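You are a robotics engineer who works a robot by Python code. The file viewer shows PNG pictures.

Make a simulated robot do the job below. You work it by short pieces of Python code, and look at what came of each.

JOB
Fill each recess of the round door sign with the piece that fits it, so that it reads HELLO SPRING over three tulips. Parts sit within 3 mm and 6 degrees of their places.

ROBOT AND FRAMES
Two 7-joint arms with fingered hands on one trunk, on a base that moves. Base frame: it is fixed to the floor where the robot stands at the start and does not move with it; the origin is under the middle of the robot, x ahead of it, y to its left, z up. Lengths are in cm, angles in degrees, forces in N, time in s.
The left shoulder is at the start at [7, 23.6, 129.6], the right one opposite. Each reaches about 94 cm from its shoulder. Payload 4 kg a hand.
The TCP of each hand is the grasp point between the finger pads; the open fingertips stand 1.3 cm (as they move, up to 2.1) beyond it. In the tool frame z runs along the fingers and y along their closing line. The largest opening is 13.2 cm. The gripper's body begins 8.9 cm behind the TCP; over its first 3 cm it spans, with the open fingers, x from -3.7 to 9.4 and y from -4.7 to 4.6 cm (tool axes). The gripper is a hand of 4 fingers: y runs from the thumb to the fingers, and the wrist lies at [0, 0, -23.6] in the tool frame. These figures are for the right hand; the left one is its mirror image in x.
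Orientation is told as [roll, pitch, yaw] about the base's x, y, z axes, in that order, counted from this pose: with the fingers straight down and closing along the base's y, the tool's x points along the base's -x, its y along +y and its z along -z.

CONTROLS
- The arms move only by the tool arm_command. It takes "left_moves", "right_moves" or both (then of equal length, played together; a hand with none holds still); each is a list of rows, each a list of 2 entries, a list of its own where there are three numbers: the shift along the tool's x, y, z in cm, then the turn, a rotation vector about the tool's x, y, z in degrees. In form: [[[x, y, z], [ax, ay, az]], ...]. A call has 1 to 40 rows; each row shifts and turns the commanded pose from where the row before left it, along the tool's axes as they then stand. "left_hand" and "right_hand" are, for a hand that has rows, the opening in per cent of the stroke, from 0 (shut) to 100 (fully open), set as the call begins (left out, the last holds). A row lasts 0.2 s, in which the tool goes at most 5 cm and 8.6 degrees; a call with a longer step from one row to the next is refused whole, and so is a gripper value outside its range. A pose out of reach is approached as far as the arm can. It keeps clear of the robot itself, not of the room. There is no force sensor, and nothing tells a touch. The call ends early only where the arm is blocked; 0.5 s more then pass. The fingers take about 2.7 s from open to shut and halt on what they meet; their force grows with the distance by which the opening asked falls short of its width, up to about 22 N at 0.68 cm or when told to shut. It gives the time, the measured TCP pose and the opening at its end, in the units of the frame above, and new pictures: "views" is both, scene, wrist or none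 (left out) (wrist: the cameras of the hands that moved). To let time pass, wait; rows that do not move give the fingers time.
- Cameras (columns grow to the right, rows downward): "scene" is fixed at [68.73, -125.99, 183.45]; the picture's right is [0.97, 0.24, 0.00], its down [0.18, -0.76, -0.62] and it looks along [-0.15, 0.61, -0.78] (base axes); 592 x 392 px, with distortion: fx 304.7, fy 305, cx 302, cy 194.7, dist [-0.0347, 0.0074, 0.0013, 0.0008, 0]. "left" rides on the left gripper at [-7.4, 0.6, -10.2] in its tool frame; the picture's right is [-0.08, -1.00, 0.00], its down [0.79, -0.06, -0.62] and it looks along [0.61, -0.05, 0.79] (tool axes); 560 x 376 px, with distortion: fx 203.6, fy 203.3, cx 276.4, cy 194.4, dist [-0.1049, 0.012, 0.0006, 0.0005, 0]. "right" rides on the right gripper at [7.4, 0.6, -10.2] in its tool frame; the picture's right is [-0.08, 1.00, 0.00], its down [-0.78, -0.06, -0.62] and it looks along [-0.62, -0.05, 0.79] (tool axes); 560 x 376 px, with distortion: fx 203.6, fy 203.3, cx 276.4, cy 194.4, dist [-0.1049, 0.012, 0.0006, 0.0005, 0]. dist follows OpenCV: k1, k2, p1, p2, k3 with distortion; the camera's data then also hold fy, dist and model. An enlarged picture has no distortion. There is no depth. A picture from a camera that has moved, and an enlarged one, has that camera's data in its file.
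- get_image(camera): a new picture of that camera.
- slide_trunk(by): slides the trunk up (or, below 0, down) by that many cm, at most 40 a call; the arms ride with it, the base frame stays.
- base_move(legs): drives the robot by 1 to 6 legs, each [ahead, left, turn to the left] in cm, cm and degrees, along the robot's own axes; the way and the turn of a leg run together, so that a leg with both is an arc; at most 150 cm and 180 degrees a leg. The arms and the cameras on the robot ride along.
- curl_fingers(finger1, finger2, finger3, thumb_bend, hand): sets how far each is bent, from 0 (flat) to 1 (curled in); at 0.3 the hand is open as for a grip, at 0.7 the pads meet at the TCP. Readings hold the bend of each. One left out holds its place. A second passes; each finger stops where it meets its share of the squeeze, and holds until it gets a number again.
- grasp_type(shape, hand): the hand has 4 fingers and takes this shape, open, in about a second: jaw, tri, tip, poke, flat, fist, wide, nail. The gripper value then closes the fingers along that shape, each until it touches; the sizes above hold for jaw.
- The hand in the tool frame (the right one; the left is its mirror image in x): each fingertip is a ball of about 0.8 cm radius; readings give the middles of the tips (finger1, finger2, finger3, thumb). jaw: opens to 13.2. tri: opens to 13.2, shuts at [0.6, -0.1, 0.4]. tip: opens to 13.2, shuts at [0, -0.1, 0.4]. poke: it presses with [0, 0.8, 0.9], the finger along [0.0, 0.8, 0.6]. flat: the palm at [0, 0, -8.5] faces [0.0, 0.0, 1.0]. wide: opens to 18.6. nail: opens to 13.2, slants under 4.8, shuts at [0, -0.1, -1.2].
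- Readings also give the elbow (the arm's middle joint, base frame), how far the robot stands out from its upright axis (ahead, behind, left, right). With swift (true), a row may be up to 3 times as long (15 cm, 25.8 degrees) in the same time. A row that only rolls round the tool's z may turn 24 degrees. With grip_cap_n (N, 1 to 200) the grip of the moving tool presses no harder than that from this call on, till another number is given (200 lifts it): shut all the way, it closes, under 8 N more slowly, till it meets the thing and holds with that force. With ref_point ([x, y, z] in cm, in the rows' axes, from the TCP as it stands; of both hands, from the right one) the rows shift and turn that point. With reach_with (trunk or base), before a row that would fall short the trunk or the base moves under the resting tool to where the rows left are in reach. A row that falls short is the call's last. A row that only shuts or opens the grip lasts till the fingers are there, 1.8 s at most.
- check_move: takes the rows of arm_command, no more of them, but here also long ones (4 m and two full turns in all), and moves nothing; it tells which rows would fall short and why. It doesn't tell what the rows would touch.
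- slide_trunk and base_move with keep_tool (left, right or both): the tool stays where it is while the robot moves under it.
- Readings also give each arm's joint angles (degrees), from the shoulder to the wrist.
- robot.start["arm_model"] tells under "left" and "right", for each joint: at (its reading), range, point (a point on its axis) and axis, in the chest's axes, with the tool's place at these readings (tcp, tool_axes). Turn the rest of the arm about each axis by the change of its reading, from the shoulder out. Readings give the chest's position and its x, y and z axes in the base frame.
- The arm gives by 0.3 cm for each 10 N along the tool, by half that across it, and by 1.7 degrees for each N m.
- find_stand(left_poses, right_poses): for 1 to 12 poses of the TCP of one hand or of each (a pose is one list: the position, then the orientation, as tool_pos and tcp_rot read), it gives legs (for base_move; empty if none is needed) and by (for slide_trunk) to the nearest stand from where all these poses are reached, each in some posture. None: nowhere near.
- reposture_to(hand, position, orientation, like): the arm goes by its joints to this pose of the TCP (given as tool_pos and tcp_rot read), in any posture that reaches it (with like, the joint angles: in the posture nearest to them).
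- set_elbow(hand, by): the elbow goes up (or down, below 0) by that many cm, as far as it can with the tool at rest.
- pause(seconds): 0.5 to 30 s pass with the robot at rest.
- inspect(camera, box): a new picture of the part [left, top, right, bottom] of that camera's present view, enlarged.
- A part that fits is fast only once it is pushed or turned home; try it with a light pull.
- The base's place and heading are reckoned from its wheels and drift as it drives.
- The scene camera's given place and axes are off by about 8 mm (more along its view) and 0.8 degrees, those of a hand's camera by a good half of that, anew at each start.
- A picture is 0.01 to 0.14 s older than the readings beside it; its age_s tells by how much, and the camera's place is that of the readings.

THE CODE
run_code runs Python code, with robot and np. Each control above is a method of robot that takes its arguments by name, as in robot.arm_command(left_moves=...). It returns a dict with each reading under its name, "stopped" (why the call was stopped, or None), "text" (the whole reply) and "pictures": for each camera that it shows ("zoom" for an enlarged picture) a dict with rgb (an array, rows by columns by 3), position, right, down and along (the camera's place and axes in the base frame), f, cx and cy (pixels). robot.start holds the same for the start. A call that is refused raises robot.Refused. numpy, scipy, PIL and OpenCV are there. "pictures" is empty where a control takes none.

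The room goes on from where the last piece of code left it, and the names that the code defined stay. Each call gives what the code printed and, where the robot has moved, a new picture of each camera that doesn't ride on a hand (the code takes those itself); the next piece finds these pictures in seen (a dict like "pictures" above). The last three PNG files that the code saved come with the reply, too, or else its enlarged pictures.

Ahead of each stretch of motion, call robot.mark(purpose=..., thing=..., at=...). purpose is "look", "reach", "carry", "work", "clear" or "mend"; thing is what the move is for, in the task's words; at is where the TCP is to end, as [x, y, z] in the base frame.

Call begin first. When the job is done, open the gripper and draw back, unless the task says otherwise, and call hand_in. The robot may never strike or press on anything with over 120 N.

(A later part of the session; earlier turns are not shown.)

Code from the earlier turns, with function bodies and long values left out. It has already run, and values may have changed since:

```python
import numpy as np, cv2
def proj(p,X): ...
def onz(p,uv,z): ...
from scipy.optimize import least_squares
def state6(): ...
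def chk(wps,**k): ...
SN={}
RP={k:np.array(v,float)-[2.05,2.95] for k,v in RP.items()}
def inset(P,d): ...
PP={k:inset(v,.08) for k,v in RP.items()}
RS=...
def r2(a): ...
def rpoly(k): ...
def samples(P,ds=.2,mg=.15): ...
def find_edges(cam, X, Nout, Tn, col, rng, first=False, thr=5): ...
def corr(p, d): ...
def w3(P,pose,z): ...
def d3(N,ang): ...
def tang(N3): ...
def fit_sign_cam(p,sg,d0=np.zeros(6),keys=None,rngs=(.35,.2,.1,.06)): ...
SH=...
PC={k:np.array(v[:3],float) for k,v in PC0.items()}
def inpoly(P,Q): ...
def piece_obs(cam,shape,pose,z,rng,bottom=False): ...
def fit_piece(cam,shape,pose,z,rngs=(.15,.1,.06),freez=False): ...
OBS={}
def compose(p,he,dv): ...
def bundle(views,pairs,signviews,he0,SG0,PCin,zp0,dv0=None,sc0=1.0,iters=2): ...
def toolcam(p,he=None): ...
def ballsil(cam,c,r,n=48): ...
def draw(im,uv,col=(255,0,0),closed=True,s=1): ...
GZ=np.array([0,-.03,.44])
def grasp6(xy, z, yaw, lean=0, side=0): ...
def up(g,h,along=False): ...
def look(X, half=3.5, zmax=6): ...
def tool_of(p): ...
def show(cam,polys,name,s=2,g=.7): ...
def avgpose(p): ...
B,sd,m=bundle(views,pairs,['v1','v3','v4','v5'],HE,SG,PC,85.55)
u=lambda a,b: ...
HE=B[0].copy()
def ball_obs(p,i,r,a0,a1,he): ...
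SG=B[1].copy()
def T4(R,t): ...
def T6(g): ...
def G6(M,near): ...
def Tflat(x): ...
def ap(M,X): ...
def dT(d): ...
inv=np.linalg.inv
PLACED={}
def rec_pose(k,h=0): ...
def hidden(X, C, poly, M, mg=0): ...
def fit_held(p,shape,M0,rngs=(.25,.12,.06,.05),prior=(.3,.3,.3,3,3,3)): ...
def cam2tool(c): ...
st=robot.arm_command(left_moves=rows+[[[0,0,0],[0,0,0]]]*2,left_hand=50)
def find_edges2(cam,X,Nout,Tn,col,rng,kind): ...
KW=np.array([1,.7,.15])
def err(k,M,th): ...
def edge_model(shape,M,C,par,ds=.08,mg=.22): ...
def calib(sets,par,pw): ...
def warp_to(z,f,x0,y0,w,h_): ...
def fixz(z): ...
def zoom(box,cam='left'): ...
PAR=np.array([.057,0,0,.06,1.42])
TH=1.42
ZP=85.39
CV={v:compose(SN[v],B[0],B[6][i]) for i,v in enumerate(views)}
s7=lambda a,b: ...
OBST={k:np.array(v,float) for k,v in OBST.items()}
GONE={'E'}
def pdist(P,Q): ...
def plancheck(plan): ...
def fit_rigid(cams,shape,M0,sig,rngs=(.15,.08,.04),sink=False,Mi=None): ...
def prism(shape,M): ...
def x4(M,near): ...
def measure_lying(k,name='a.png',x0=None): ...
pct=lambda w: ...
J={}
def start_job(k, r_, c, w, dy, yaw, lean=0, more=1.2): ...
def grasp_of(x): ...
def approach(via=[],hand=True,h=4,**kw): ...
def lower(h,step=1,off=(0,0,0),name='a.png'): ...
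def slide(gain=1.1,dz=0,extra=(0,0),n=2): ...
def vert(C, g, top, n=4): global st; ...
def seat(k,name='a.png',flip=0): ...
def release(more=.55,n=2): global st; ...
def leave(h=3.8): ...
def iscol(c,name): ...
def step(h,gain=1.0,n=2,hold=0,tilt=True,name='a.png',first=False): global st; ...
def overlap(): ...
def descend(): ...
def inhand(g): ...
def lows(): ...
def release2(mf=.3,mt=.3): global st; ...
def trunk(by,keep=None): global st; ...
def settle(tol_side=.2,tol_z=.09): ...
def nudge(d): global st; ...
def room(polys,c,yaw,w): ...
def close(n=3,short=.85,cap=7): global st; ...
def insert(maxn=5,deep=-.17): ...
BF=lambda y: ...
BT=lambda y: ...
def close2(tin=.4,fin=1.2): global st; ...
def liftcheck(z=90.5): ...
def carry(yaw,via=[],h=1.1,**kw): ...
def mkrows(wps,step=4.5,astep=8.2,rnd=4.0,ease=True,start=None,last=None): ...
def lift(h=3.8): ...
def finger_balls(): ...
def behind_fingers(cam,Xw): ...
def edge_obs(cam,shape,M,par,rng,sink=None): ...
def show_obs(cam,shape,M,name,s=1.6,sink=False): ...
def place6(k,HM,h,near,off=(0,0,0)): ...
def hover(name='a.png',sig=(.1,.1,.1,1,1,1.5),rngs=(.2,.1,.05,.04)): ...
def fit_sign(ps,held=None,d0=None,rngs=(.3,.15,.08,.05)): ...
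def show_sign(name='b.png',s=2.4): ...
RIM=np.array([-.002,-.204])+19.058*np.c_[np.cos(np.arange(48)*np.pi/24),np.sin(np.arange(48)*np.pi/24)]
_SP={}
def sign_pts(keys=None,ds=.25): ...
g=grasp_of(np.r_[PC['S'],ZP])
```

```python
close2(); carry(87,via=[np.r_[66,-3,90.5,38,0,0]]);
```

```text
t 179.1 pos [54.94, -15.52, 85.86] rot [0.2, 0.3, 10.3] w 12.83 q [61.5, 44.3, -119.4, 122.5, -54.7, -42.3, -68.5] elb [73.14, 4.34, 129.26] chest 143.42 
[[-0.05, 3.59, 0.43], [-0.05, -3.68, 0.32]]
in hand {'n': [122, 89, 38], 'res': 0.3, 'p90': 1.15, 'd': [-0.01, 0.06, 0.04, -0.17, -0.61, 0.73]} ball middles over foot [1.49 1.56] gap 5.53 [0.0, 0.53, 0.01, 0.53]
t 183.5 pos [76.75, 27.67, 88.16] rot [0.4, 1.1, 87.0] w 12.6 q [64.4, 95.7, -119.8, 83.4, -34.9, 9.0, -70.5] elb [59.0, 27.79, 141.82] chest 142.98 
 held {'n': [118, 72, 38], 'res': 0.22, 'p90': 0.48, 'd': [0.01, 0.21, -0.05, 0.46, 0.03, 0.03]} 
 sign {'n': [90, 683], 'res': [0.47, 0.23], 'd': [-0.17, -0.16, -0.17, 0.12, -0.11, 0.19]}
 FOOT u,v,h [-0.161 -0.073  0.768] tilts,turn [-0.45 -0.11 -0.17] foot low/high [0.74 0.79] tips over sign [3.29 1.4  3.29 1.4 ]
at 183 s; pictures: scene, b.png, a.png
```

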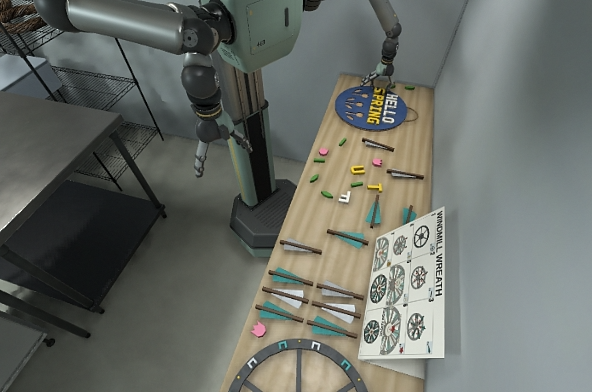

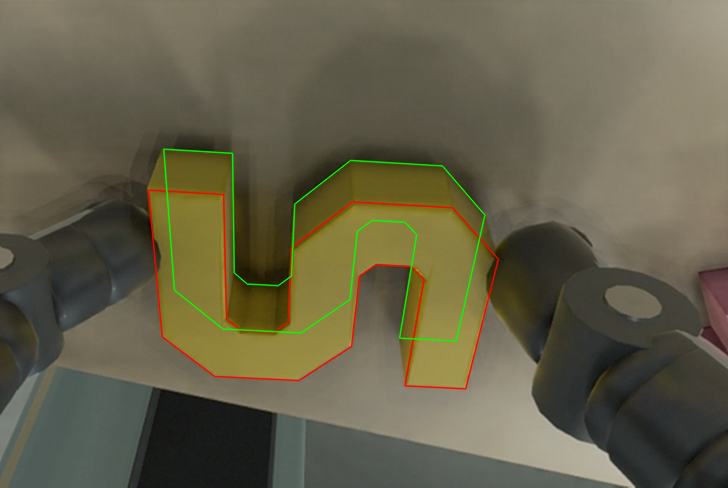

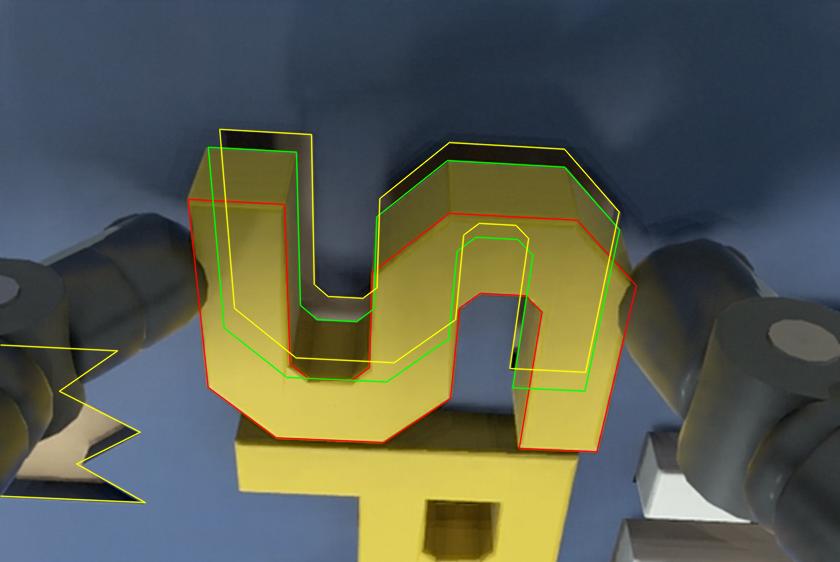

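```python
step(.25,gain=.6,first=True,hold=1); ok=insert(deep=-.22)
```

```text
t 185.1 pos [76.57, 27.65, 87.7] rot [-0.2, 0.9, 87.0] w 12.6 q [63.8, 95.4, -120.4, 83.7, -33.3, 8.4, -69.8] elb [59.1, 27.7, 142.05] chest 142.98 
 held {'n': [118, 90, 48], 'res': 0.2, 'p90': 0.54, 'd': [0.0, -0.0, 0.0, -0.01, -0.01, -0.0]} 
 sign {'n': [88, 614], 'res': [0.48, 0.21], 'd': [-0.19, -0.07, -0.14, 0.02, -0.01, 0.13]}
 FOOT u,v,h [-0.002 -0.247  0.291] tilts,turn [ 0.02 -0.04 -0.11] foot low/high [0.29 0.29] tips over sign [2.74 0.89 2.73 0.95]
 cmd [ 0.029 -0.099 -0.515  0.17   0.087 -0.457] did [-0.198 -0.152 -0.476  0.061  0.038 -0.461] worst overlap 0.2
t 185.8 pos [76.94, 27.78, 87.44] rot [-0.1, 0.9, 87.4] w 12.6 q [63.7, 94.8, -120.5, 83.1, -33.1, 8.8, -69.2] elb [59.46, 27.22, 141.9] chest 142.98 
 held {'n': [118, 86, 38], 'res': 0.24, 'p90': 0.74, 'd': [-0.0, 0.0, -0.01, 0.07, 0.02, -0.02]} 
 sign {'n': [71, 583], 'res': [0.38, 0.19], 'd': [-0.15, -0.16, -0.04, -0.01, -0.02, 0.18]}
 FOOT u,v,h [-0.009 -0.029  0.087] tilts,turn [-0.13 -0.08  0.25] foot low/high [0.08 0.1 ] tips over sign [2.55 0.7  2.55 0.75]
 cmd [ 0.183 -0.009 -0.171  0.104  0.    -0.002] did [ 0.22   0.003 -0.198  0.374 -0.021  0.075] worst overlap -0.012
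t 186.4 pos [76.7, 27.67, 87.2] rot [0.0, 1.1, 87.1] w 12.6 q [63.4, 94.3, -120.9, 82.7, -32.5, 9.0, -69.4] elb [59.78, 27.3, 141.66] chest 142.98 
 held {'n': [118, 0, 38], 'res': 0.2, 'p90': 0.58, 'd': [0.0, -0.0, -0.01, -0.07, 0.22, 0.02]} 
 sign {'n': [74, 503], 'res': [0.34, 0.23], 'd': [-0.1, 0.06, -0.07, 0.03, 0.01, 0.13]}
 FOOT u,v,h [ 0.021 -0.052 -0.188] tilts,turn [-0.09 -0.23 -0.18] foot low/high [-0.2  -0.18] tips over sign [2.29 0.43 2.28 0.48]
 cmd [ 0.025 -0.009 -0.307 -0.234 -0.     0.004] did [-0.019 -0.032 -0.269 -0.45   0.07   0.031] worst overlap 0.009
IN -0.2 -0.18
at 186 s; pictures: scene, a.png
```

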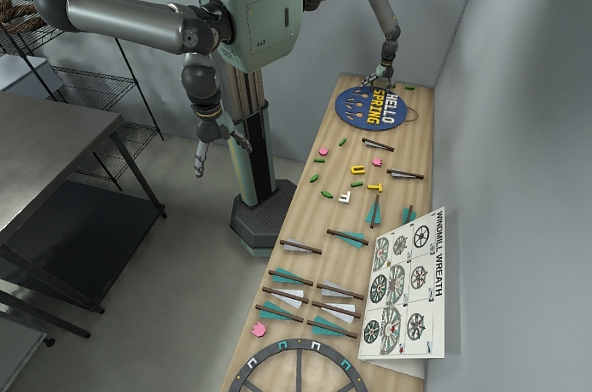

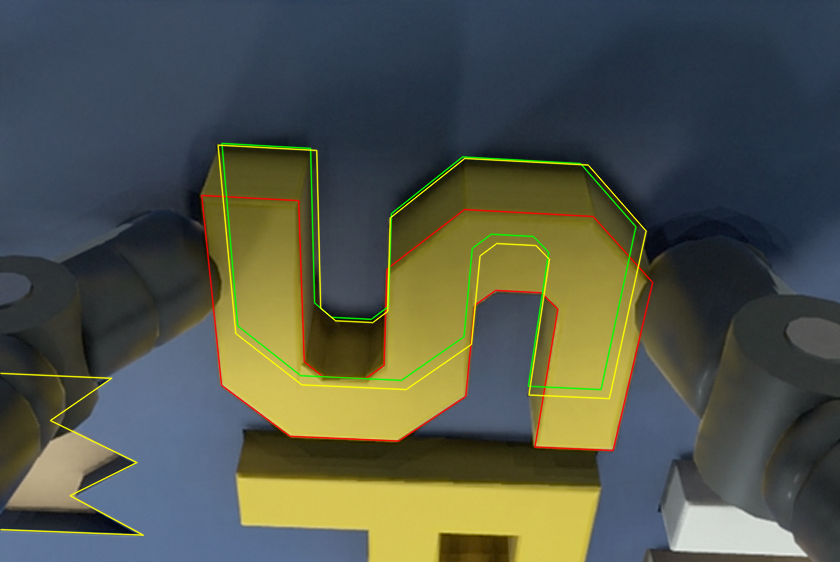

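```python
release2(); assert 'S' in PLACED
PLAN3=[('Tb','T2',(0,-.1),3.6,0),('Sb','S2',(0,0),1.19,0),('Sa','S1',(0,0),1.19,0),('Ta','T1',(0,-.1),3.6,180),('Sc','S3',(0,0),1.19,180),('Fb','F3',(0,0),1.73,180),('Fa','F4',(0,0),1.73,0)]
plancheck(PLAN3)
lift()
HG=1.43; start_job(*PLAN3[0],79,more=1.2); J['side']=-1.5
approach([np.r_[67,-3,91,83,0,0]],rnd=10)
```

```text
tips [[-0.01, 3.73, 0.54], [-0.02, -3.38, 0.33]] -> 4.26 -3.9
t 187.4 pos [76.7, 27.68, 87.22] rot [-0.1, 1.1, 87.1] w 13.2 q [63.4, 94.3, -120.8, 82.7, -32.5, 9.0, -69.4] elb [59.78, 27.3, 141.66] chest 142.98 
[[0.05, 4.32, 0.51], [-0.04, -3.95, 0.35]]
 seat S [-0.024 -0.036 -0.446] [ 0.28 -0.68 -0.16] foot heights -0.48 -0.41 {'n': [145, 0, 38], 'res': 0.2, 'p90': 0.6, 'd': [-0.04, -0.04, -0.01, 0.28, -0.68, -0.16]} {'n': [111, 707], 'res': [0.36, 0.24], 'd': [-0.07, 0.05, -0.07, 0.04, -0.05, 0.15]}
SEATED
Tb T2 yaw 79 -3 pick [('Sb', 5.29), ('Sb', 3.5), ('Sb', 5.98)] place [('R', 5.15), ('I', 4.99), ('P', 2.82)]
Sb S2 yaw 10 -3 pick [('Fa', 9.82), ('Fa', 5.1), ('Sa', 5.84)] place [('T2', 2.38), ('T2', 2.27), ('T2', 5.41)]
Sa S1 yaw 70 -3 pick [('b1', 10.16), ('b1', 6.61), ('sign', 11.1)] place [('T2', 8.26), ('T2', 4.38), ('S', 6.37)]
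Ta T1 yaw 179 177 pick [('b2', 4.05), ('b1', 4.98), ('T', 1.29)] place [('S1', 2.53), ('S1', 2.49), ('T2', -1.96)]
Sc S3 yaw 208 177 pick [('T', 2.62), ('U', 2.53), ('b4', -0.42)] place [('T2', 8.26), ('T2', 4.38), ('G', 6.37)]
Fb F3 yaw 163 145 pick [('F', 5.04), ('F', 4.24), ('b5', 5.88)] place [('S3', 1.89), ('S2', -0.29), ('S3', 1.61)]
Fa F4 yaw 60 -38 pick [('F', 15.59), ('F', 10.36), ('U', 19.34)] place [('S3', 0.04), ('S3', 3.83), ('T2', 0.07)]
t 188.4 pos [76.76, 27.58, 91.18] rot [-0.1, 1.0, 87.0] w 13.13 q [65.0, 100.1, -114.2, 87.4, -40.9, 7.0, -72.5] elb [56.92, 28.65, 143.33] chest 142.98 
t 192.0 pos [55.32, -25.11, 89.97] rot [1.4, -0.1, 79.1] w 4.74 q [65.5, 30.6, -109.6, 118.6, -70.5, -32.5, 16.2] elb [73.75, -4.39, 129.77] chest 143.59 
piece Tb [ 55.26 -24.98  78.47  85.37] {'n': [103, 22, 22], 'res': 0.37, 'p90': 1.17, 'd': [0.02, -0.0, -0.02, -0.01, 0.01, 0.09]} tool [ 55.34 -25.09  89.99  79.12   0.35   1.3 ]
move [-0.12  0.01 -4.16 -0.65 -0.05  0.17] bend [0.02, 0.56, 0.01, 0.56]
at 192 s; pictures: scene, a.png
```

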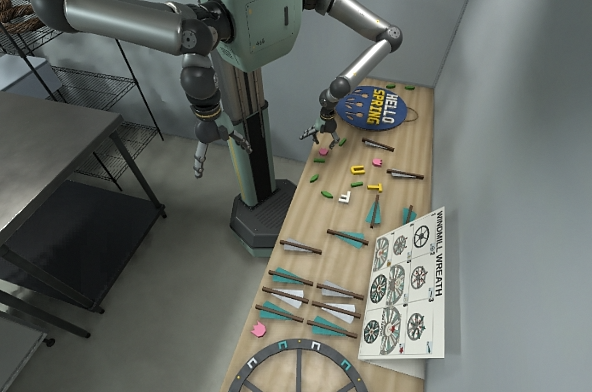

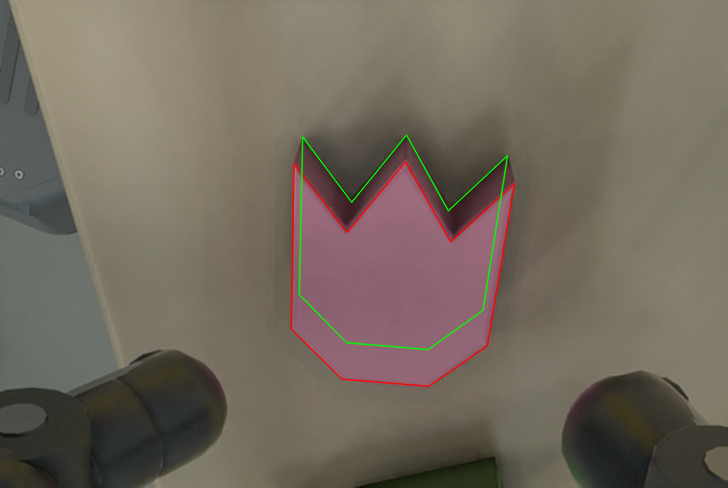

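```python
def shapes(x):
    a,b,c,d_,e,f_,g_,L,hw,fl,sl,sw=x[:12]
    T=np.array([(-a,0),(a,0),(b,c),(b,d_),(e,f_),(0,g_),(-e,f_),(-b,d_),(-b,c)])-[0,2.0]
    return {'tulip':T,'leaf':np.array([(0,-L),(hw,-fl),(hw,fl),(0,L),(-hw,fl),(-hw,-fl)]),'stem':np.array([(-sw,-sl),(sw,-sl),(sw,sl),(-sw,sl)])}
FK=['T1','T2','T3','S1','S2','S3','F1','F2','F3','F4']
x0=np.r_[.85,1.86,1,4.18,.89,3.04,4.32,2.91,.92,1.1,2.56,.65,np.array([RS[k][1:] for k in FK],float).ravel(),np.zeros(12)]
D=[];cams=[]
for vi,v in enumerate(('v4','v5')):
    cam=corr(SN[v],HE); cam=corr(cam,fit_sign_cam(cam,SG)[0]); cams.append(cam)
    for k in list(RS)+['rim']:
        o,n,ix=samples(rpoly(k) if k!='rim' else RIM,.08 if k in FK else .2,.2); n=-n if k!='rim' else n; N=d3(n,SG[2])
        uv,ni,ok,ppc=find_edges(cam,w3(o,SG,SG[3]),N,tang(N),'blue',.07,first=True,thr=9)
        if ok.sum()>3: D.append((vi,k,uv[ok],ix[ok],ppc[ok]))
def f(x,sp=False):
    sh=shapes(x); r=[]; cs=[corr(c,x[42+6*i:48+6*i]) for i,c in enumerate(cams)]
    for vi,k,uv,ix,ppc in D:
        if k in FK: j=FK.index(k); u,v,a=x[12+3*j:15+3*j]; P=sh[RS[k][0]]@r2(a).T+[u,v]
        else: P=rpoly(k) if k!='rim' else RIM
        L=(onz(cs[vi],uv,SG[3])[:,:2]-SG[:2])@r2(SG[2]-90); e=(np.roll(P,-1,0)-P)[ix]; e/=np.linalg.norm(e,axis=1)[:,None]; w=L-P[ix]
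        r.append((w[:,0]*e[:,1]-w[:,1]*e[:,0]+(.008 if k!='rim' else 0))*np.minimum(ppc,40))
    return r if sp else np.concatenate(r+[(x-x0)*.3])
s=least_squares(f,x0,loss='cauchy',f_scale=.4); x=s.x
print(x[:12].round(3)); print({k:x[12+3*j:15+3*j].round(3).tolist() for j,k in enumerate(FK)}); print(x[42:].round(2),np.median(abs(s.fun)))
print({(vi,k):round(float(np.median(abs(r_))),2) for (vi,k,*_),r_ in zip(D,f(x,True)) if k in FK})
XS=x.copy()
```

```text
[0.833 1.871 1.039 4.24  0.908 3.178 4.382 2.962 0.922 1.123 2.574 0.667]
{'T1': [-8.823, -4.56, -0.018], 'T2': [0.014, -6.158, -0.037], 'T3': [8.84, -4.561, 0.031], 'S1': [-8.829, -9.511, -0.043], 'S2': [0.019, -11.107, 0.059], 'S3': [8.843, -9.498, 0.03], 'F1': [-12.443, -9.011, 35.059], 'F2': [-3.4, -11.409, 32.119], 'F3': [3.427, -11.409, -31.975], 'F4': [12.448, -8.998, -34.909]}
[-0.03 -0.    0.03  0.01  0.05  0.01 -0.02 -0.01 -0.01 -0.02  0.03  0.02] 0.19173620828477872
{(0, 'T1'): 0.17, (0, 'T2'): 0.1, (0, 'T3'): 0.16, (0, 'S3'): 0.08, (0, 'F3'): 0.14, (0, 'F4'): 0.22, (1, 'T1'): 0.11, (1, 'T2'): 0.07, (1, 'T3'): 0.12, (1, 'S1'): 0.07, (1, 'S2'): 0.08, (1, 'S3'): 0.06, (1, 'F1'): 0.11, (1, 'F2'): 0.06, (1, 'F3'): 0.11, (1, 'F4'): 0.1}
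at 192 s; pictures: none, as the robot has not moved
```

```python
sh_=shapes(XS)
for k in sh_: RP[k]=sh_[k]; PP[k]=inset(RP[k],.08)
for j,k in enumerate(FK): RS[k][1:]=[float(XS[12+3*j]),float(XS[13+3*j]),float(np.round(XS[14+3*j]))]
_SP.clear()
J['w']=3.63; J['x'],J['T'],J['i']=measure_lying('Tb','a.png',J['x'])
descend(); settle(); close2()
```

```text
piece Tb [ 55.24 -25.06  78.58  85.28] {'n': [105, 18, 24], 'res': 0.25, 'p90': 0.68, 'd': [0.0, -0.04, -0.11, 0.0, 0.02, -0.1]} tool [ 55.34 -25.09  89.99  79.12   0.35   1.3 ]
t 193.8 pos [55.46, -25.04, 85.5] rot [1.7, 0.4, 78.5] w 4.74 q [61.9, 30.4, -112.2, 112.0, -62.8, -34.3, 7.3] elb [73.23, -4.18, 127.31] chest 143.49 
piece Tb [ 55.3  -25.07  78.79  85.19] {'n': [105, 4, 52], 'res': 0.41, 'p90': 1.28, 'd': [-0.01, -0.14, -0.2, -0.01, -0.01, -0.31]} tool [ 55.48 -25.    85.54  78.46  -0.02   1.73]
left to go [-0.21 -0.16  0.1   0.32  0.32 -0.26]
t 194.5 pos [55.12, -25.29, 85.69] rot [1.2, 0.1, 78.9] w 4.74 q [61.8, 29.5, -112.1, 112.1, -63.8, -34.8, 9.3] elb [73.01, -4.64, 127.43] chest 143.49 
piece Tb [ 55.24 -25.11  78.36  85.15] {'n': [105, 4, 32], 'res': 0.48, 'p90': 1.31, 'd': [-0.02, -0.15, -0.24, -0.0, 0.02, -1.14]} tool [ 55.13 -25.22  85.68  78.99   0.18   1.23]
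left to go [ 0.07  0.02 -0.08 -0.63  0.12  0.23]
t 195.8 pos [55.13, -25.27, 85.69] rot [1.2, 0.1, 78.9] w 11.43 q [61.8, 29.5, -112.1, 112.2, -63.8, -34.8, 9.3] elb [73.01, -4.64, 127.43] chest 143.49 
[[-0.08, 2.52, 0.74], [0.03, -2.65, 0.35]]
in hand {'n': [79, 9, 36], 'res': 0.26, 'p90': 0.82, 'd': [-0.15, 0.03, 0.05, -0.13, 0.28, -0.54]} ball middles over foot [1.21 1.51] gap 3.43 [0.02, 0.59, 0.0, 0.61]
at 196 s; pictures: scene, a.png, b.png
```

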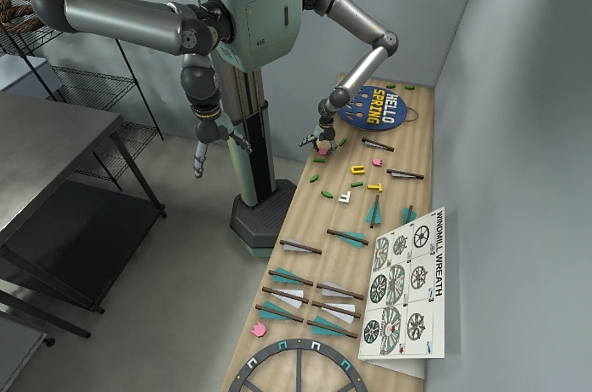

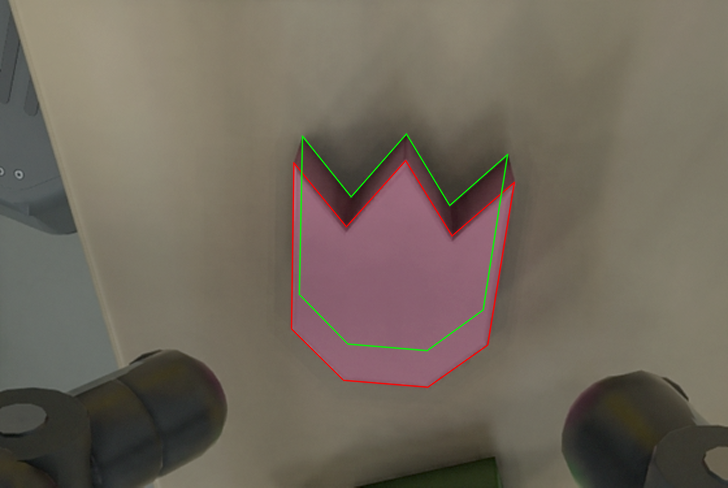

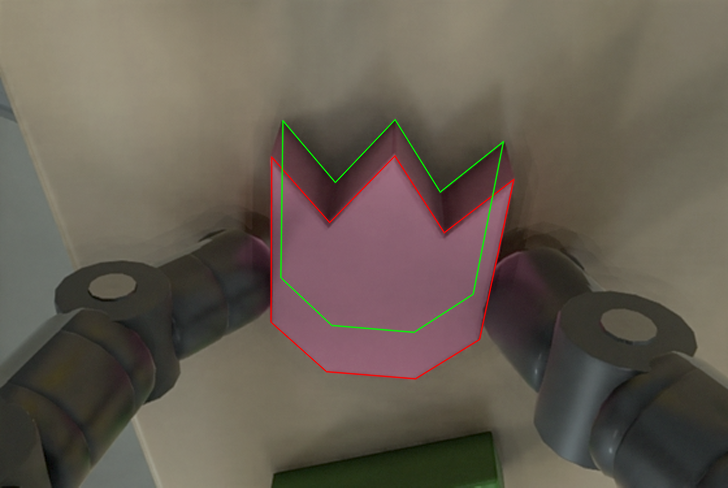

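```python
_bf=behind_fingers; behind_fingers=lambda cam,X:np.zeros(len(X),bool)
def size_fit(cam,k,z):
    sh=SH[k]; x=np.r_[PC[k],.057,1.]
    for rng in(.15,.08,.06):
        M=Tflat(np.r_[x[:3],z]); par=PAR.copy(); par[0]=x[3]; ok,uv,ni,kind=edge_obs(cam,sh,M,par,rng); ok&=kind<2
        if ok.sum()<60: return None
        def f(x):
            par=PAR.copy(); par[0]=x[3]; M=Tflat(np.r_[x[:3],z]); X=edge_model(sh,M,cam['position'],par)[0]; X[:,:2]*=x[4]
            return np.r_[((proj(cam,ap(M,X[ok]))-uv[ok])*ni[ok]).sum(1)*KW[kind[ok]],(x[4]-1)*(3 if sh in('stem','leaf') else 1e4)]
        s=least_squares(f,x,loss='soft_l1',f_scale=.3); x=s.x
    return x[3:].round(3).tolist(),int(ok.sum()),round(float(np.median(abs(s.fun))),2)
for v in('v1','v2','v4'):
    print(v)
    for k in PC:
        if (k,v if v!='v4' else 'v3') in OBS and k not in('E','O','Fc','Fd'): print('  ',k,size_fit(CV[v],k,B[3]))
behind_fingers=_bf
```

```text
v1
   S ([0.066, 1.0], 210, 0.06)
   R ([0.084, 1.0], 214, 0.18)
   P ([0.06, 1.0], 177, 0.14)
   La ([0.074, 1.0], 186, 0.09)
   Lb ([0.065, 1.0], 159, 0.09)
   G ([0.064, 1.0], 231, 0.1)
   I ([0.078, 1.0], 187, 0.17)
   Ta ([0.083, 1.0], 137, 0.1)
   Tb ([0.09, 1.0], 107, 0.12)
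   Sa ([0.075, 0.992], 134, 0.04)
   Sb ([0.073, 0.993], 134, 0.03)
   Sc ([0.059, 0.997], 134, 0.04)
   Fa ([0.08, 0.997], 118, 0.03)
   Fb ([0.154, 1.018], 117, 0.16)
v2
   S ([0.069, 1.0], 242, 0.12)
   R ([0.062, 1.0], 205, 0.2)
   P ([0.061, 1.0], 172, 0.06)
   H ([0.103, 1.0], 194, 0.08)
   La ([0.04, 1.0], 109, 0.05)
   Lb ([0.125, 1.0], 162, 0.07)
   G ([0.048, 1.0], 255, 0.14)
   I ([0.066, 1.0], 194, 0.23)
   Ta ([0.093, 1.0], 139, 0.15)
   Tb ([0.089, 1.0], 101, 0.07)
   Sa ([0.081, 1.002], 134, 0.04)
   Sb ([0.073, 0.991], 89, 0.03)
   Sc ([0.088, 0.999], 107, 0.03)
   Fa ([0.022, 0.947], 116, 0.06)
   Fb ([0.058, 0.976], 118, 0.03)
v4
   S ([0.067, 1.0], 241, 0.1)
   N ([0.073, 1.0], 221, 0.13)
   H ([0.119, 1.0], 228, 0.06)
   La ([0.082, 1.0], 111, 0.06)
   Ta ([0.077, 1.0], 93, 0.05)
   Tb ([0.093, 1.0], 108, 0.15)
   Sa ([0.065, 0.988], 134, 0.03)
   Sb ([0.079, 1.0], 85, 0.02)
   Fa ([0.088, 1.005], 105, 0.03)
at 196 s; pictures: none, as the robot has not moved
```

```python
PP['tulip']=inset(RP['tulip'],.08+.023); PP['leaf']=inset(RP['leaf'],.072+.023); PP['stem']=inset(np.array([(-.595,-2.495),(.595,-2.495),(.595,2.495),(-.595,2.495)]),.023)
J['w']=3.58
p=look(np.r_[J['x'][:2],ZP],3.4); cam=toolcam(p)
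J['HM'],i=fit_rigid([cam],'tulip',J['HM'],np.array([.3,.3,.3,1,1,3]),rngs=(.1,.06,.04)); print(i,(ap(inv(J['HM']),np.array(st['left_fingertips']))[[1,3],2]+TH).round(2),(T6(state6())@J['HM'])[:3,3])
carry(-3,via=[np.r_[65,-8,90.5,40,0,0]]);
```

```text
{'n': [80, 17, 36], 'res': 0.29, 'p90': 1.34, 'd': [-0.0, 0.09, 0.13, -0.26, 0.2, -0.08]} [1.07 1.39] [ 55.10961511 -25.01138711  85.33172443]
t 199.7 pos [67.03, 14.63, 88.34] rot [1.2, -0.3, -1.2] w 11.25 q [64.4, 98.4, -121.6, 114.3, -35.0, -17.8, -143.7] elb [57.58, 28.38, 142.66] chest 143.02 
 held {'n': [76, 37, 36], 'res': 0.36, 'p90': 0.83, 'd': [-0.16, 0.02, 0.04, -0.86, -2.46, 0.05]} 
 sign {'n': [174, 975], 'res': [0.15, 0.12], 'd': [-0.09, -0.07, 0.04, -0.04, -0.03, 0.03]}
 FOOT u,v,h [-0.196  0.061  1.263] tilts,turn [-0.96 -2.09  0.15] foot low/high [1.16 1.34] tips over sign [3.52 1.57 3.67 1.75]
at 200 s; pictures: scene, a.png
```

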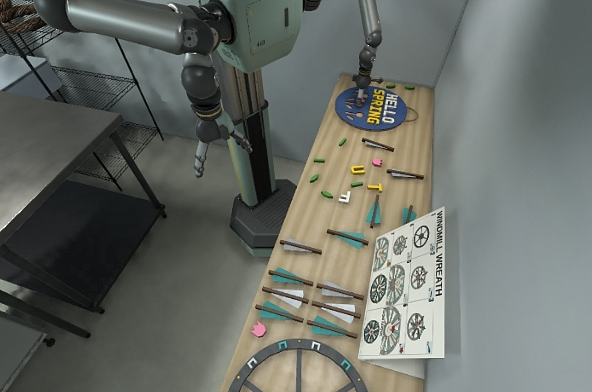

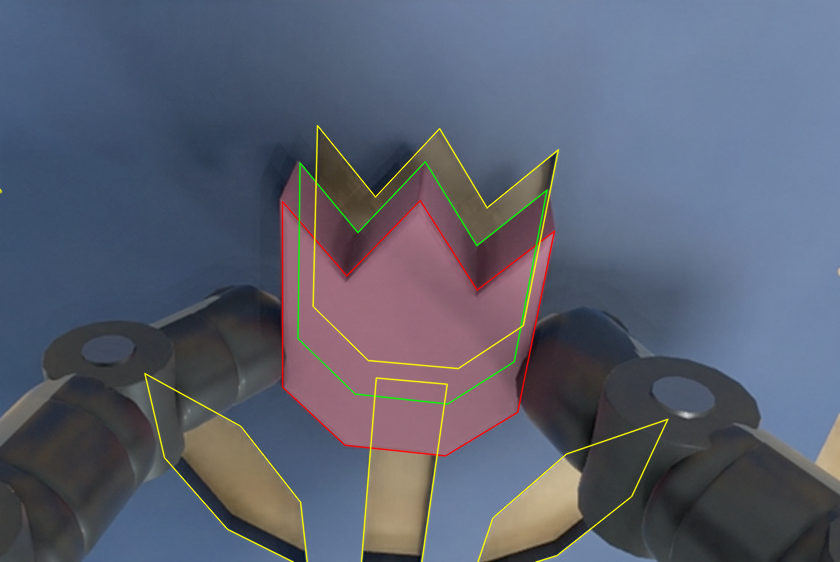

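```python
J['tilt']=(3,0); step(.3,gain=.7,first=True,hold=1);
```

```text
t 200.8 pos [66.8, 14.35, 87.41] rot [3.1, -4.1, -1.3] w 11.25 q [62.0, 96.1, -124.4, 115.1, -27.8, -24.2, -143.7] elb [58.62, 27.64, 142.39] chest 143.42 
 held {'n': [77, 48, 36], 'res': 0.28, 'p90': 0.75, 'd': [-0.0, 0.01, 0.02, 0.1, -0.04, 0.22]} 
 sign {'n': [155, 1052], 'res': [0.2, 0.13], 'd': [-0.08, 0.02, 0.03, -0.01, -0.03, 0.08]}
 FOOT u,v,h [-0.083 -0.01   0.252] tilts,turn [ 2.96 -0.16  0.28] foot low/high [0.15 0.37] tips over sign [2.95 0.59 2.79 0.61]
 cmd [-0.134 -0.175 -0.992 -0.055  1.912 -4.054] did [-0.208 -0.163 -1.061  0.008  1.807 -3.903] worst overlap 0.02
at 201 s; pictures: scene, a.png
```

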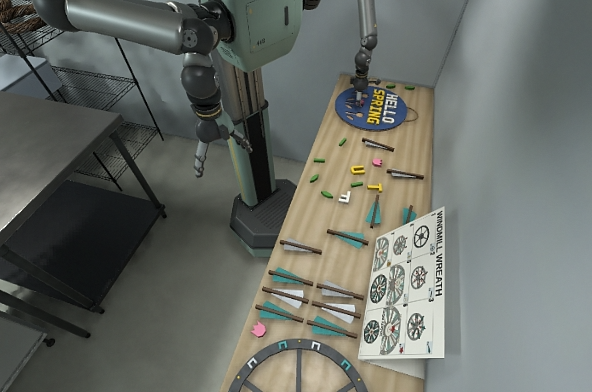

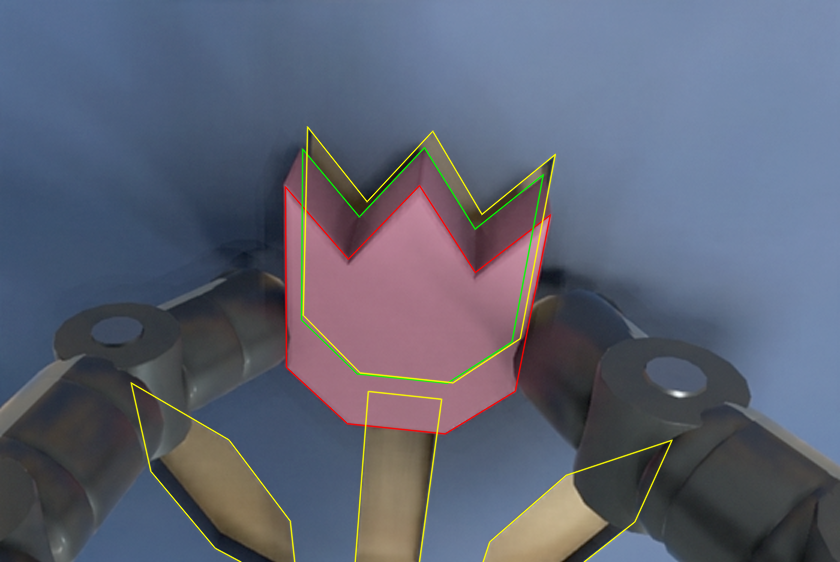

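```python
step(-.08,gain=.85,n=1,hold=1,tilt=False,first=True);
```

```text
t 201.8 pos [66.79, 14.38, 87.2] rot [3.1, -4.1, -1.7] w 11.41 q [61.8, 95.6, -124.6, 114.7, -27.4, -24.1, -144.1] elb [58.74, 27.93, 142.22] chest 143.43 
 held {'n': [80, 28, 36], 'res': 0.23, 'p90': 1.22, 'd': [0.14, 0.01, -0.06, -0.09, 1.8, -0.03]} 
 sign {'n': [153, 1036], 'res': [0.3, 0.15], 'd': [-0.0, -0.02, 0.06, -0.13, 0.03, -0.01]}
 FOOT u,v,h [ 0.032 -0.018  0.019] tilts,turn [ 2.82  1.61 -0.18] foot low/high [-0.1   0.17] tips over sign [2.77 0.39 2.62 0.21]
 cmd [ 0.004 -0.069 -0.332 -0.284 -0.021 -0.015] did [-0.021 -0.015 -0.172 -0.48  -0.055  0.035] worst overlap -0.035
at 202 s; pictures: scene, a.png
```

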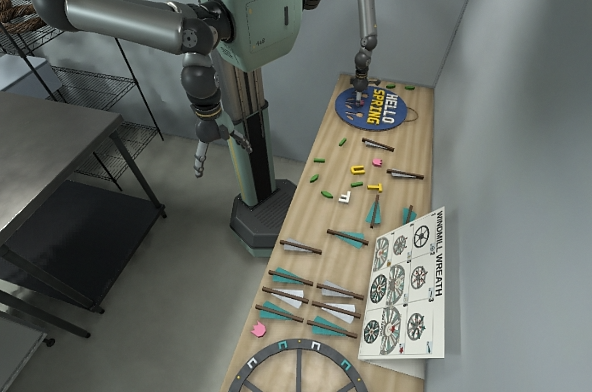

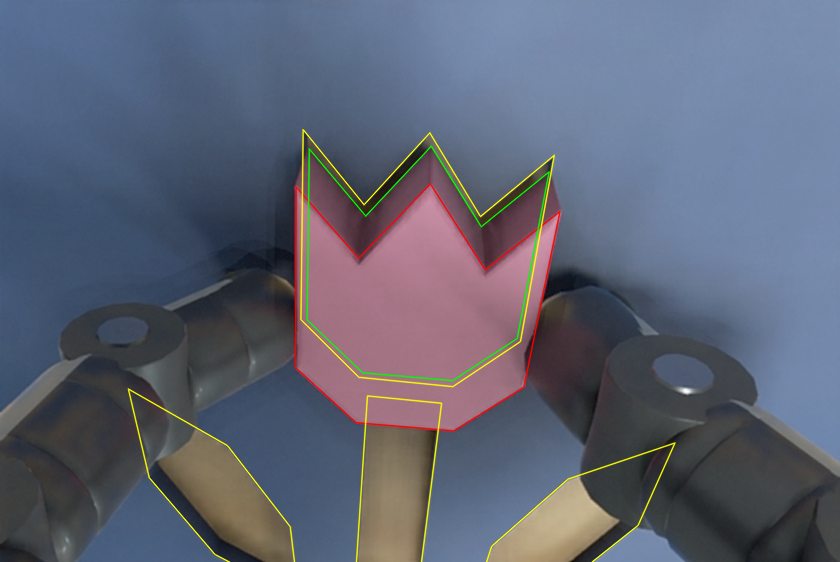

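```python
release2()
for c in(0,.4,.8):
    plancheck([('Sb','S2',(0,0),1.19,0),('Fb','F3',(0,c),1.7,180),('Fa','F2',(0,c),1.7,0)]) ; plancheck([('Fb','F3',(0,0),1.7,180),('Fa','F2',(0,0),1.7,0),('Sb','S2',(0,c),1.19,0)]); print()
```

```text
tips [[0.02, 2.63, 0.71], [-0.05, -2.53, 0.45]] -> 3.02 -2.92
t 203.2 pos [66.83, 14.21, 87.15] rot [2.8, -4.1, -1.8] w 12.01 q [61.8, 95.8, -124.5, 114.8, -27.4, -23.9, -144.2] elb [58.99, 27.62, 142.47] chest 143.43 
[[-0.02, 3.03, 0.68], [-0.02, -3.15, 0.54]]
 seat T2 [ 0.053 -0.016 -0.447] [-0.1   0.33  0.31] foot heights -0.46 -0.44 {'n': [101, 0, 20], 'res': 0.34, 'p90': 0.79, 'd': [0.06, -0.01, -0.45, -0.1, 0.33, 0.31]} {'n': [150, 1032], 'res': [0.16, 0.12], 'd': [-0.04, 0.08, 0.08, -0.1, -0.12, -0.09]}
SEATED
Sb S2 yaw 10 -3 pick [('Fa', 9.8), ('Fa', 5.09), ('Sa', 5.85)] place [('T2', 2.36), ('T2', 2.26), ('T2', 5.42)]
Fb F3 yaw 163 145 pick [('F', 5.03), ('F', 4.24), ('b5', 5.88)] place [('S2', 3.67), ('S2', -0.28), ('S2', 8.26)]
Fa F2 yaw 60 29 pick [('F', 15.58), ('F', 10.37), ('U', 19.34)] place [('S2', 3.68), ('S2', -0.27), ('S2', 8.27)]
Fb F3 yaw 163 145 pick [('F', 5.03), ('F', 4.24), ('b5', 5.88)] place [('T2', 5.31), ('T2', 1.1), ('T2', 10.65)]
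Fa F2 yaw 60 29 pick [('Sb', 7.63), ('F', 10.37), ('Sb', 4.33)] place [('T2', 5.31), ('T2', 1.1), ('F3', 10.55)]
Sb S2 yaw 10 -3 pick [('Sa', 11.4), ('U', 12.94), ('Sa', 5.85)] place [('F2', -0.65), ('F3', -0.68), ('F2', 2.09)]

Sb S2 yaw 10 -3 pick [('Fa', 9.8), ('Fa', 5.09), ('Sa', 5.85)] place [('T2', 2.36), ('T2', 2.26), ('T2', 5.42)]
Fb F3 yaw 163 145 pick [('F', 4.65), ('F', 3.84), ('b5', 5.56)] place [('S2', 3.88), ('S2', -0.07), ('S2', 8.32)]
Fa F2 yaw 60 29 pick [('F', 15.56), ('F', 10.35), ('U', 19.09)] place [('S2', 3.89), ('S2', -0.06), ('S2', 8.33)]
Fb F3 yaw 163 145 pick [('F', 5.03), ('F', 4.24), ('b5', 5.88)] place [('T2', 5.31), ('T2', 1.1), ('T2', 10.65)]
Fa F2 yaw 60 29 pick [('Sb', 7.63), ('F', 10.37), ('Sb', 4.33)] place [('T2', 5.31), ('T2', 1.1), ('F3', 10.55)]
Sb S2 yaw 10 -3 pick [('Sa', 11.11), ('U', 12.55), ('Sa', 5.45)] place [('F2', -0.44), ('F3', -0.47), ('F2', 2.15)]

Sb S2 yaw 10 -3 pick [('Fa', 9.8), ('Fa', 5.09), ('Sa', 5.85)] place [('T2', 2.36), ('T2', 2.26), ('T2', 5.42)]
Fb F3 yaw 163 145 pick [('F', 4.27), ('F', 3.44), ('b5', 5.26)] place [('S2', 4.09), ('S2', 0.14), ('S2', 8.39)]
Fa F2 yaw 60 29 pick [('F', 15.55), ('F', 10.34), ('U', 18.84)] place [('S2', 4.1), ('S2', 0.16), ('S2', 8.4)]
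Fb F3 yaw 163 145 pick [('F', 5.03), ('F', 4.24), ('b5', 5.88)] place [('T2', 5.31), ('T2', 1.1), ('T2', 10.65)]
Fa F2 yaw 60 29 pick [('Sb', 7.63), ('F', 10.37), ('Sb', 4.33)] place [('T2', 5.31), ('T2', 1.1), ('F3', 10.55)]
Sb S2 yaw 10 -3 pick [('Sa', 10.83), ('U', 12.15), ('Sa', 5.05)] place [('F2', -0.23), ('F3', -0.26), ('F2', 2.26)]
at 203 s; pictures: scene, a.png
```

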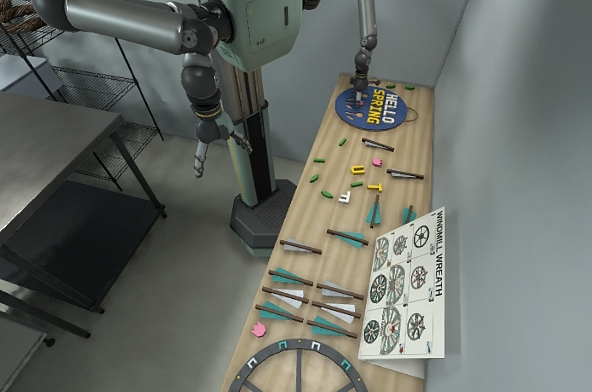

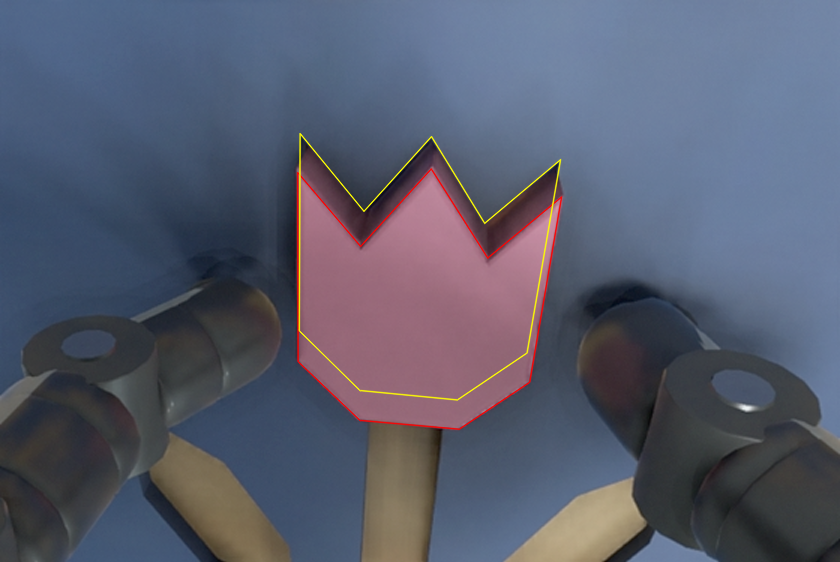

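```python
import inspect as _i
print(PC); print(SH); print(RS); print(PLACED); print(GONE); print(PLAN3); print(OBST if len(str(OBST))<1500 else 'long'); print(HG,GZ,ZP,SG,HE)
for k in ['T1','T2','T3','S1','S2','S3','F1','F2','F3','F4']: print(k,np.round(rec_pose(k),2))
for s in set(RS[k][0] for k in ['T1','S1','F1']): print(s,np.round(PP[s],2).tolist()[::3])
print(st['text'])
r=robot.get_image(camera='scene'); from PIL import Image
Image.fromarray(r['pictures']['scene']['rgb']).resize((1184,784),Image.LANCZOS).save('sc.png')
```

```text
{'S': array([ 54.2597624 , -15.70883239, 100.06616858]), 'N': array([66.3777404 , -8.62875525,  3.8170744 ]), 'R': array([ 70.13625963, -24.59574513, -95.92013831]), 'P': array([ 63.67924651, -31.57815057,  95.2674353 ]), 'H': array([ 95.55124322, -38.41776702,   1.07309429]), 'La': array([ 79.73809906, -32.29597547,  85.61930264]), 'Lb': array([ 64.64807416, -40.65005318, -99.47703708]), 'G': array([ 60.70462505, -55.38775938, 174.66752348]), 'I': array([ 70.32275503, -57.06388371, -10.76214696]), 'O': array([ 97.79151428, -15.27501287, -12.34929207]), 'E': array([63.79320103, 38.87620202,  3.0366465 ]), 'Ta': array([ 79.87634179, -25.87899325,  -0.83669592]), 'Tb': array([ 55.21766419, -24.89744591,  79.12621716]), 'Sa': array([ 62.79742254, -16.23754723,  70.2778474 ]), 'Sb': array([ 54.46527509, -30.75751149,   9.75857082]), 'Sc': array([ 72.65671172, -40.69733342,  27.66982287]), 'Fa': array([ 54.50052877, -41.65481998,  60.13998406]), 'Fb': array([ 61.39995314, -49.05453031, -16.87150926]), 'Fc': array([82.56595011, 36.70890194, 20.74949121]), 'Fd': array([93.08270113, 37.89953833,  7.25076415])}
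{'S': 'S', 'N': 'N', 'R': 'R', 'P': 'P', 'H': 'H', 'La': 'L', 'Lb': 'L', 'G': 'G', 'I': 'I', 'O': 'O', 'E': 'E', 'Ta': 'tulip', 'Tb': 'tulip', 'Tc': 'tulip', 'Sa': 'stem', 'Sb': 'stem', 'Sc': 'stem', 'Fa': 'leaf', 'Fb': 'leaf', 'Fc': 'leaf', 'Fd': 'leaf'}
{'H': ['H', -10.22, 9.85, 0], 'E': ['E', -5.11, 9.85, 0], 'L1': ['L', 0, 9.85, 0], 'L2': ['L', 5.11, 9.85, 0], 'O': ['O', 10.22, 9.85, 0], 'S': ['S', -12.78, 2.63, 0], 'P': ['P', -7.67, 2.63, 0], 'R': ['R', -2.56, 2.63, 0], 'I': ['I', 2.56, 2.63, 0], 'N': ['N', 7.67, 2.63, 0], 'G': ['G', 12.78, 2.63, 0], 'T1': ['tulip', -8.822754200828808, -4.559802436122505, -0.0], 'T2': ['tulip', 0.014094283297709254, -6.157632057038852, -0.0], 'T3': ['tulip', 8.840205716463137, -4.560525281304987, 0.0], 'S1': ['stem', -8.829228703601789, -9.510687046203135, -0.0], 'S2': ['stem', 0.01922219460075159, -11.106916326902907, 0.0], 'S3': ['stem', 8.843363439703868, -9.498048141476978, 0.0], 'F1': ['leaf', -12.443101171319345, -9.011211391368459, 35.0], 'F2': ['leaf', -3.399556298962645, -11.40901193512008, 32.0], 'F3': ['leaf', 3.42690539827267, -11.408519346457073, -32.0], 'F4': ['leaf', 12.448425702580506, -8.997800955887389, -35.0]}
{'E': True, 'L1': True, 'R': True, 'P': True, 'H': True, 'O': True, 'N': True, 'I': True, 'L2': True, 'G': True, 'S': True, 'T2': True}
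{'I', 'S', 'La', 'R', 'Lb', 'O', 'P', 'Tb', 'E', 'G', 'N', 'H'}
[('Tb', 'T2', (0, -0.1), 3.6, 0), ('Sb', 'S2', (0, 0), 1.19, 0), ('Sa', 'S1', (0, 0), 1.19, 0), ('Ta', 'T1', (0, -0.1), 3.6, 180), ('Sc', 'S3', (0, 0), 1.19, 180), ('Fb', 'F3', (0, 0), 1.73, 180), ('Fa', 'F4', (0, 0), 1.73, 0)]
long
1.43 [ 0.   -0.03  0.44] 85.39 [73.31773315 14.31233713 -2.52308096 85.43      ] [ 0.024       0.2         0.169       0.03370244 -0.13164325  0.34865476]
T1 [69.15 23.33 -2.52 86.85]
T2 [67.17 14.57 -2.52 86.85]
T3 [68.37  5.68 -2.52 86.85]
S1 [64.2  23.55 -2.52 86.85]
S2 [62.22 14.78 -2.52 86.85]
S3 [63.44  5.9  -2.52 86.85]
F1 [64.86 27.14 32.48 86.85]
F2 [62.07 18.21 29.48 86.85]
F3 [ 61.77  11.39 -34.52  86.85]
F4 [ 63.78   2.27 -37.52  86.85]
stem [[-0.57, -2.47], [-0.57, 2.47]]
tulip [[-0.79, -1.9], [1.77, 1.97], [-0.9, 1.02]]
leaf [[0.0, -2.75], [0.0, 2.75]]
time_s: 203.2
left_tool_pos: [66.83, 14.21, 87.15]
left_tcp_rot: [2.8, -4.1, -1.8]
left_width: 12.01
left_shape: fingers
left_bend: [0.02, 0.56, 0.0, 0.58]
left_fingertips: [[-2.32, 10.11, -1.12], [-0.02, 3.03, 0.68], [2.34, 10.47, -1.28], [-0.02, -3.15, 0.54]]
left_joint angles: [61.8, 95.8, -124.5, 114.8, -27.4, -23.9, -144.2]
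left_elbow: [58.99, 27.62, 142.47]
right_tool_pos: [34.61, -74.12, 124.12]
right_tcp_rot: [0.1, 0.1, -31.5]
right_width: 13.2
right_shape: jaw
right_bend: [0.3, 0.3, 0.3, 0.3]
right_fingertips: [[2.33, 7.43, 0.58], [0.0, 7.33, 0.48], [-2.26, 7.37, 0.49], [-0.05, -7.47, 0.38]]
right_joint angles: [-6.7, 117.4, 12.8, 126.6, -76.8, 24.6, 44.3]
right_elbow: [5.86, -71.42, 159.63]
trunk travel left (down, up): [-91.3, 2.7]
robot x, y, heading: [24.09, -19.21, -31.5]
stands out: [43.3, 28.8, 65.1, 62.5]
chest position: [23.81, -19.42, 143.43]
chest axes: [[0.8535, -0.5211, -0.0013], [0.5211, 0.8535, 0.0001], [0.0011, -0.0008, 1.0]]
at 203 s; pictures: sc.png
```

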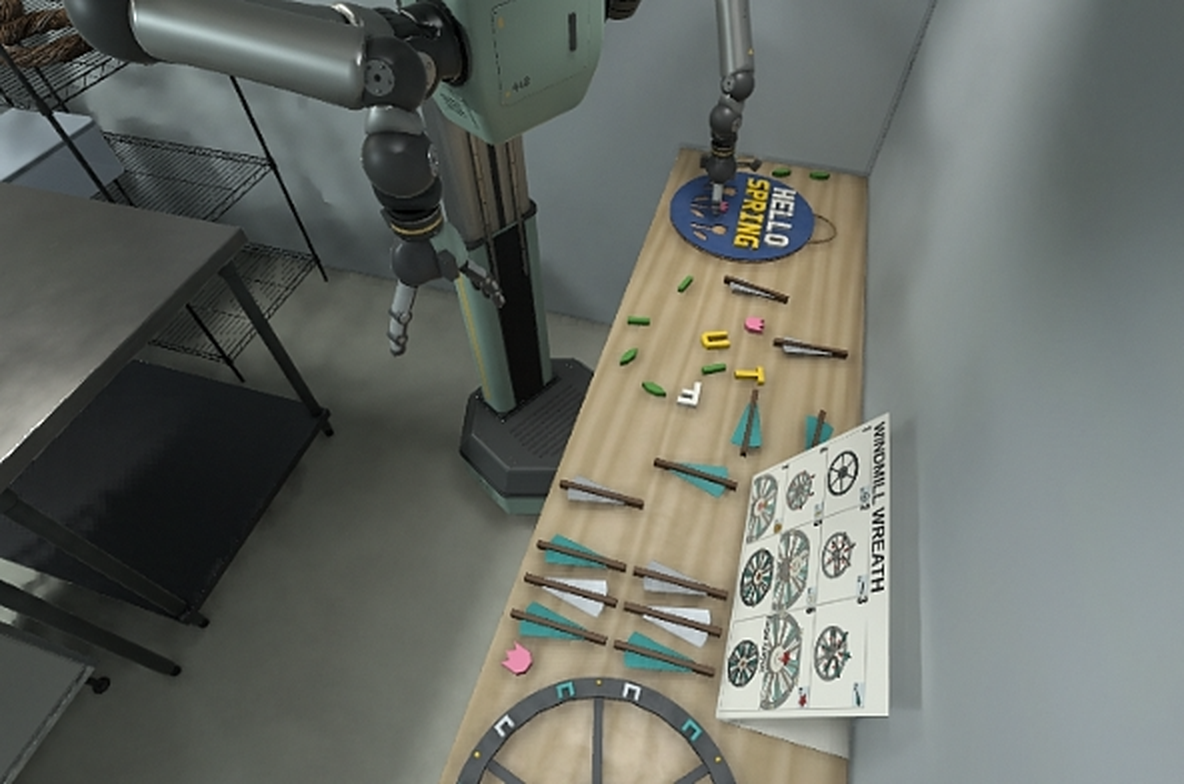

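```python
lift()
HG=1.36
start_job('Sb','S2',(0,0),1.19,0,10); J['side']=-4
approach(via=[[65,-5,91,3,0,0]],rnd=10)
print(st['left_fingertips'],st['left_shape'])
```

```text
t 205.0 pos [66.65, 14.25, 90.82] rot [3.1, -3.9, -1.9] w 11.83 q [62.9, 101.9, -119.2, 120.2, -34.7, -24.3, -144.1] elb [56.06, 29.25, 144.15] chest 143.42 
t 208.8 pos [54.62, -31.0, 89.92] rot [4.0, -0.2, 9.8] w 2.36 q [73.1, 15.2, -115.3, 109.0, -69.8, -22.5, -45.1] elb [73.1, -14.61, 131.88] chest 143.39 
piece Sb [ 54.47 -30.66   9.59  85.4 ] {'n': [119, 9, 9], 'res': 0.34, 'p90': 0.77, 'd': [-0.03, 0.07, 0.01, 0.01, 0.0, 0.08]} tool [ 54.61 -31.01  89.88   9.85   3.96   0.49]
move [-0.14  0.35 -4.1  -0.26 -0.01  0.18] bend [0.02, 0.63, 0.0, 0.63]
[[-2.33, 10.09, -1.03], [0.03, 2.0, 0.5], [2.32, 10.29, -1.19], [0.0, -2.09, 0.37]] tip
at 209 s; pictures: scene, a.png
```

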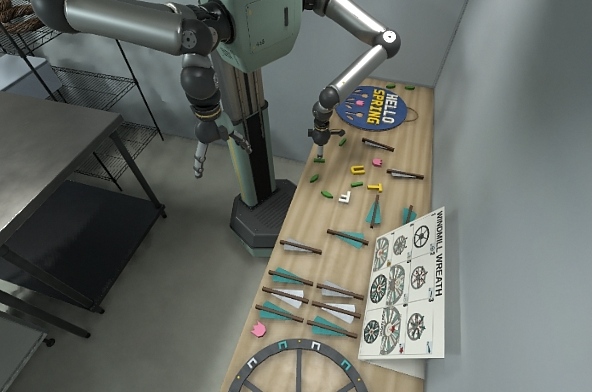

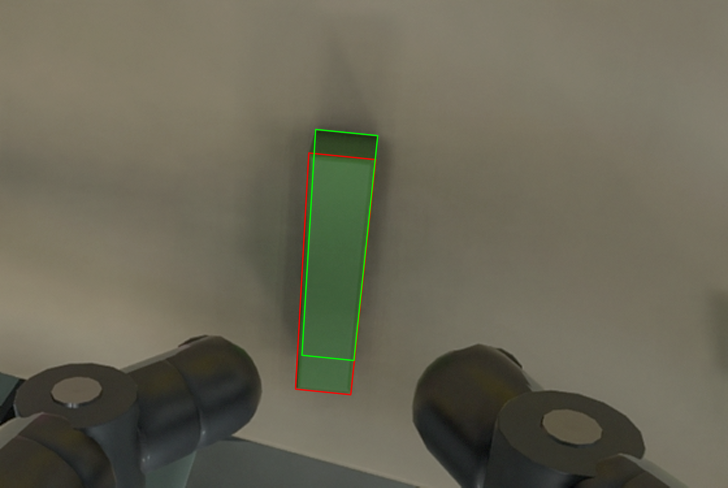

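```python
descend(); settle()
print(st['left_fingertips'])
```

```text
t 209.9 pos [54.53, -30.69, 85.7] rot [4.0, -0.2, 9.8] w 2.36 q [68.9, 14.6, -117.8, 103.4, -65.2, -25.1, -50.2] elb [72.33, -14.01, 129.85] chest 143.39 
piece Sb [ 54.45 -30.76   9.49  85.43] {'n': [123, 9, 9], 'res': 0.31, 'p90': 0.84, 'd': [0.04, 0.09, 0.04, 0.02, -0.0, -0.2]} tool [ 54.51 -30.65  85.77   9.81   3.94   0.43]
left to go [-0.06 -0.11  0.04 -0.33  0.01  0.23]
[[-2.33, 10.09, -1.03], [0.03, 2.0, 0.5], [2.32, 10.29, -1.19], [0.0, -2.09, 0.37]]
at 210 s; pictures: scene, b.png
```

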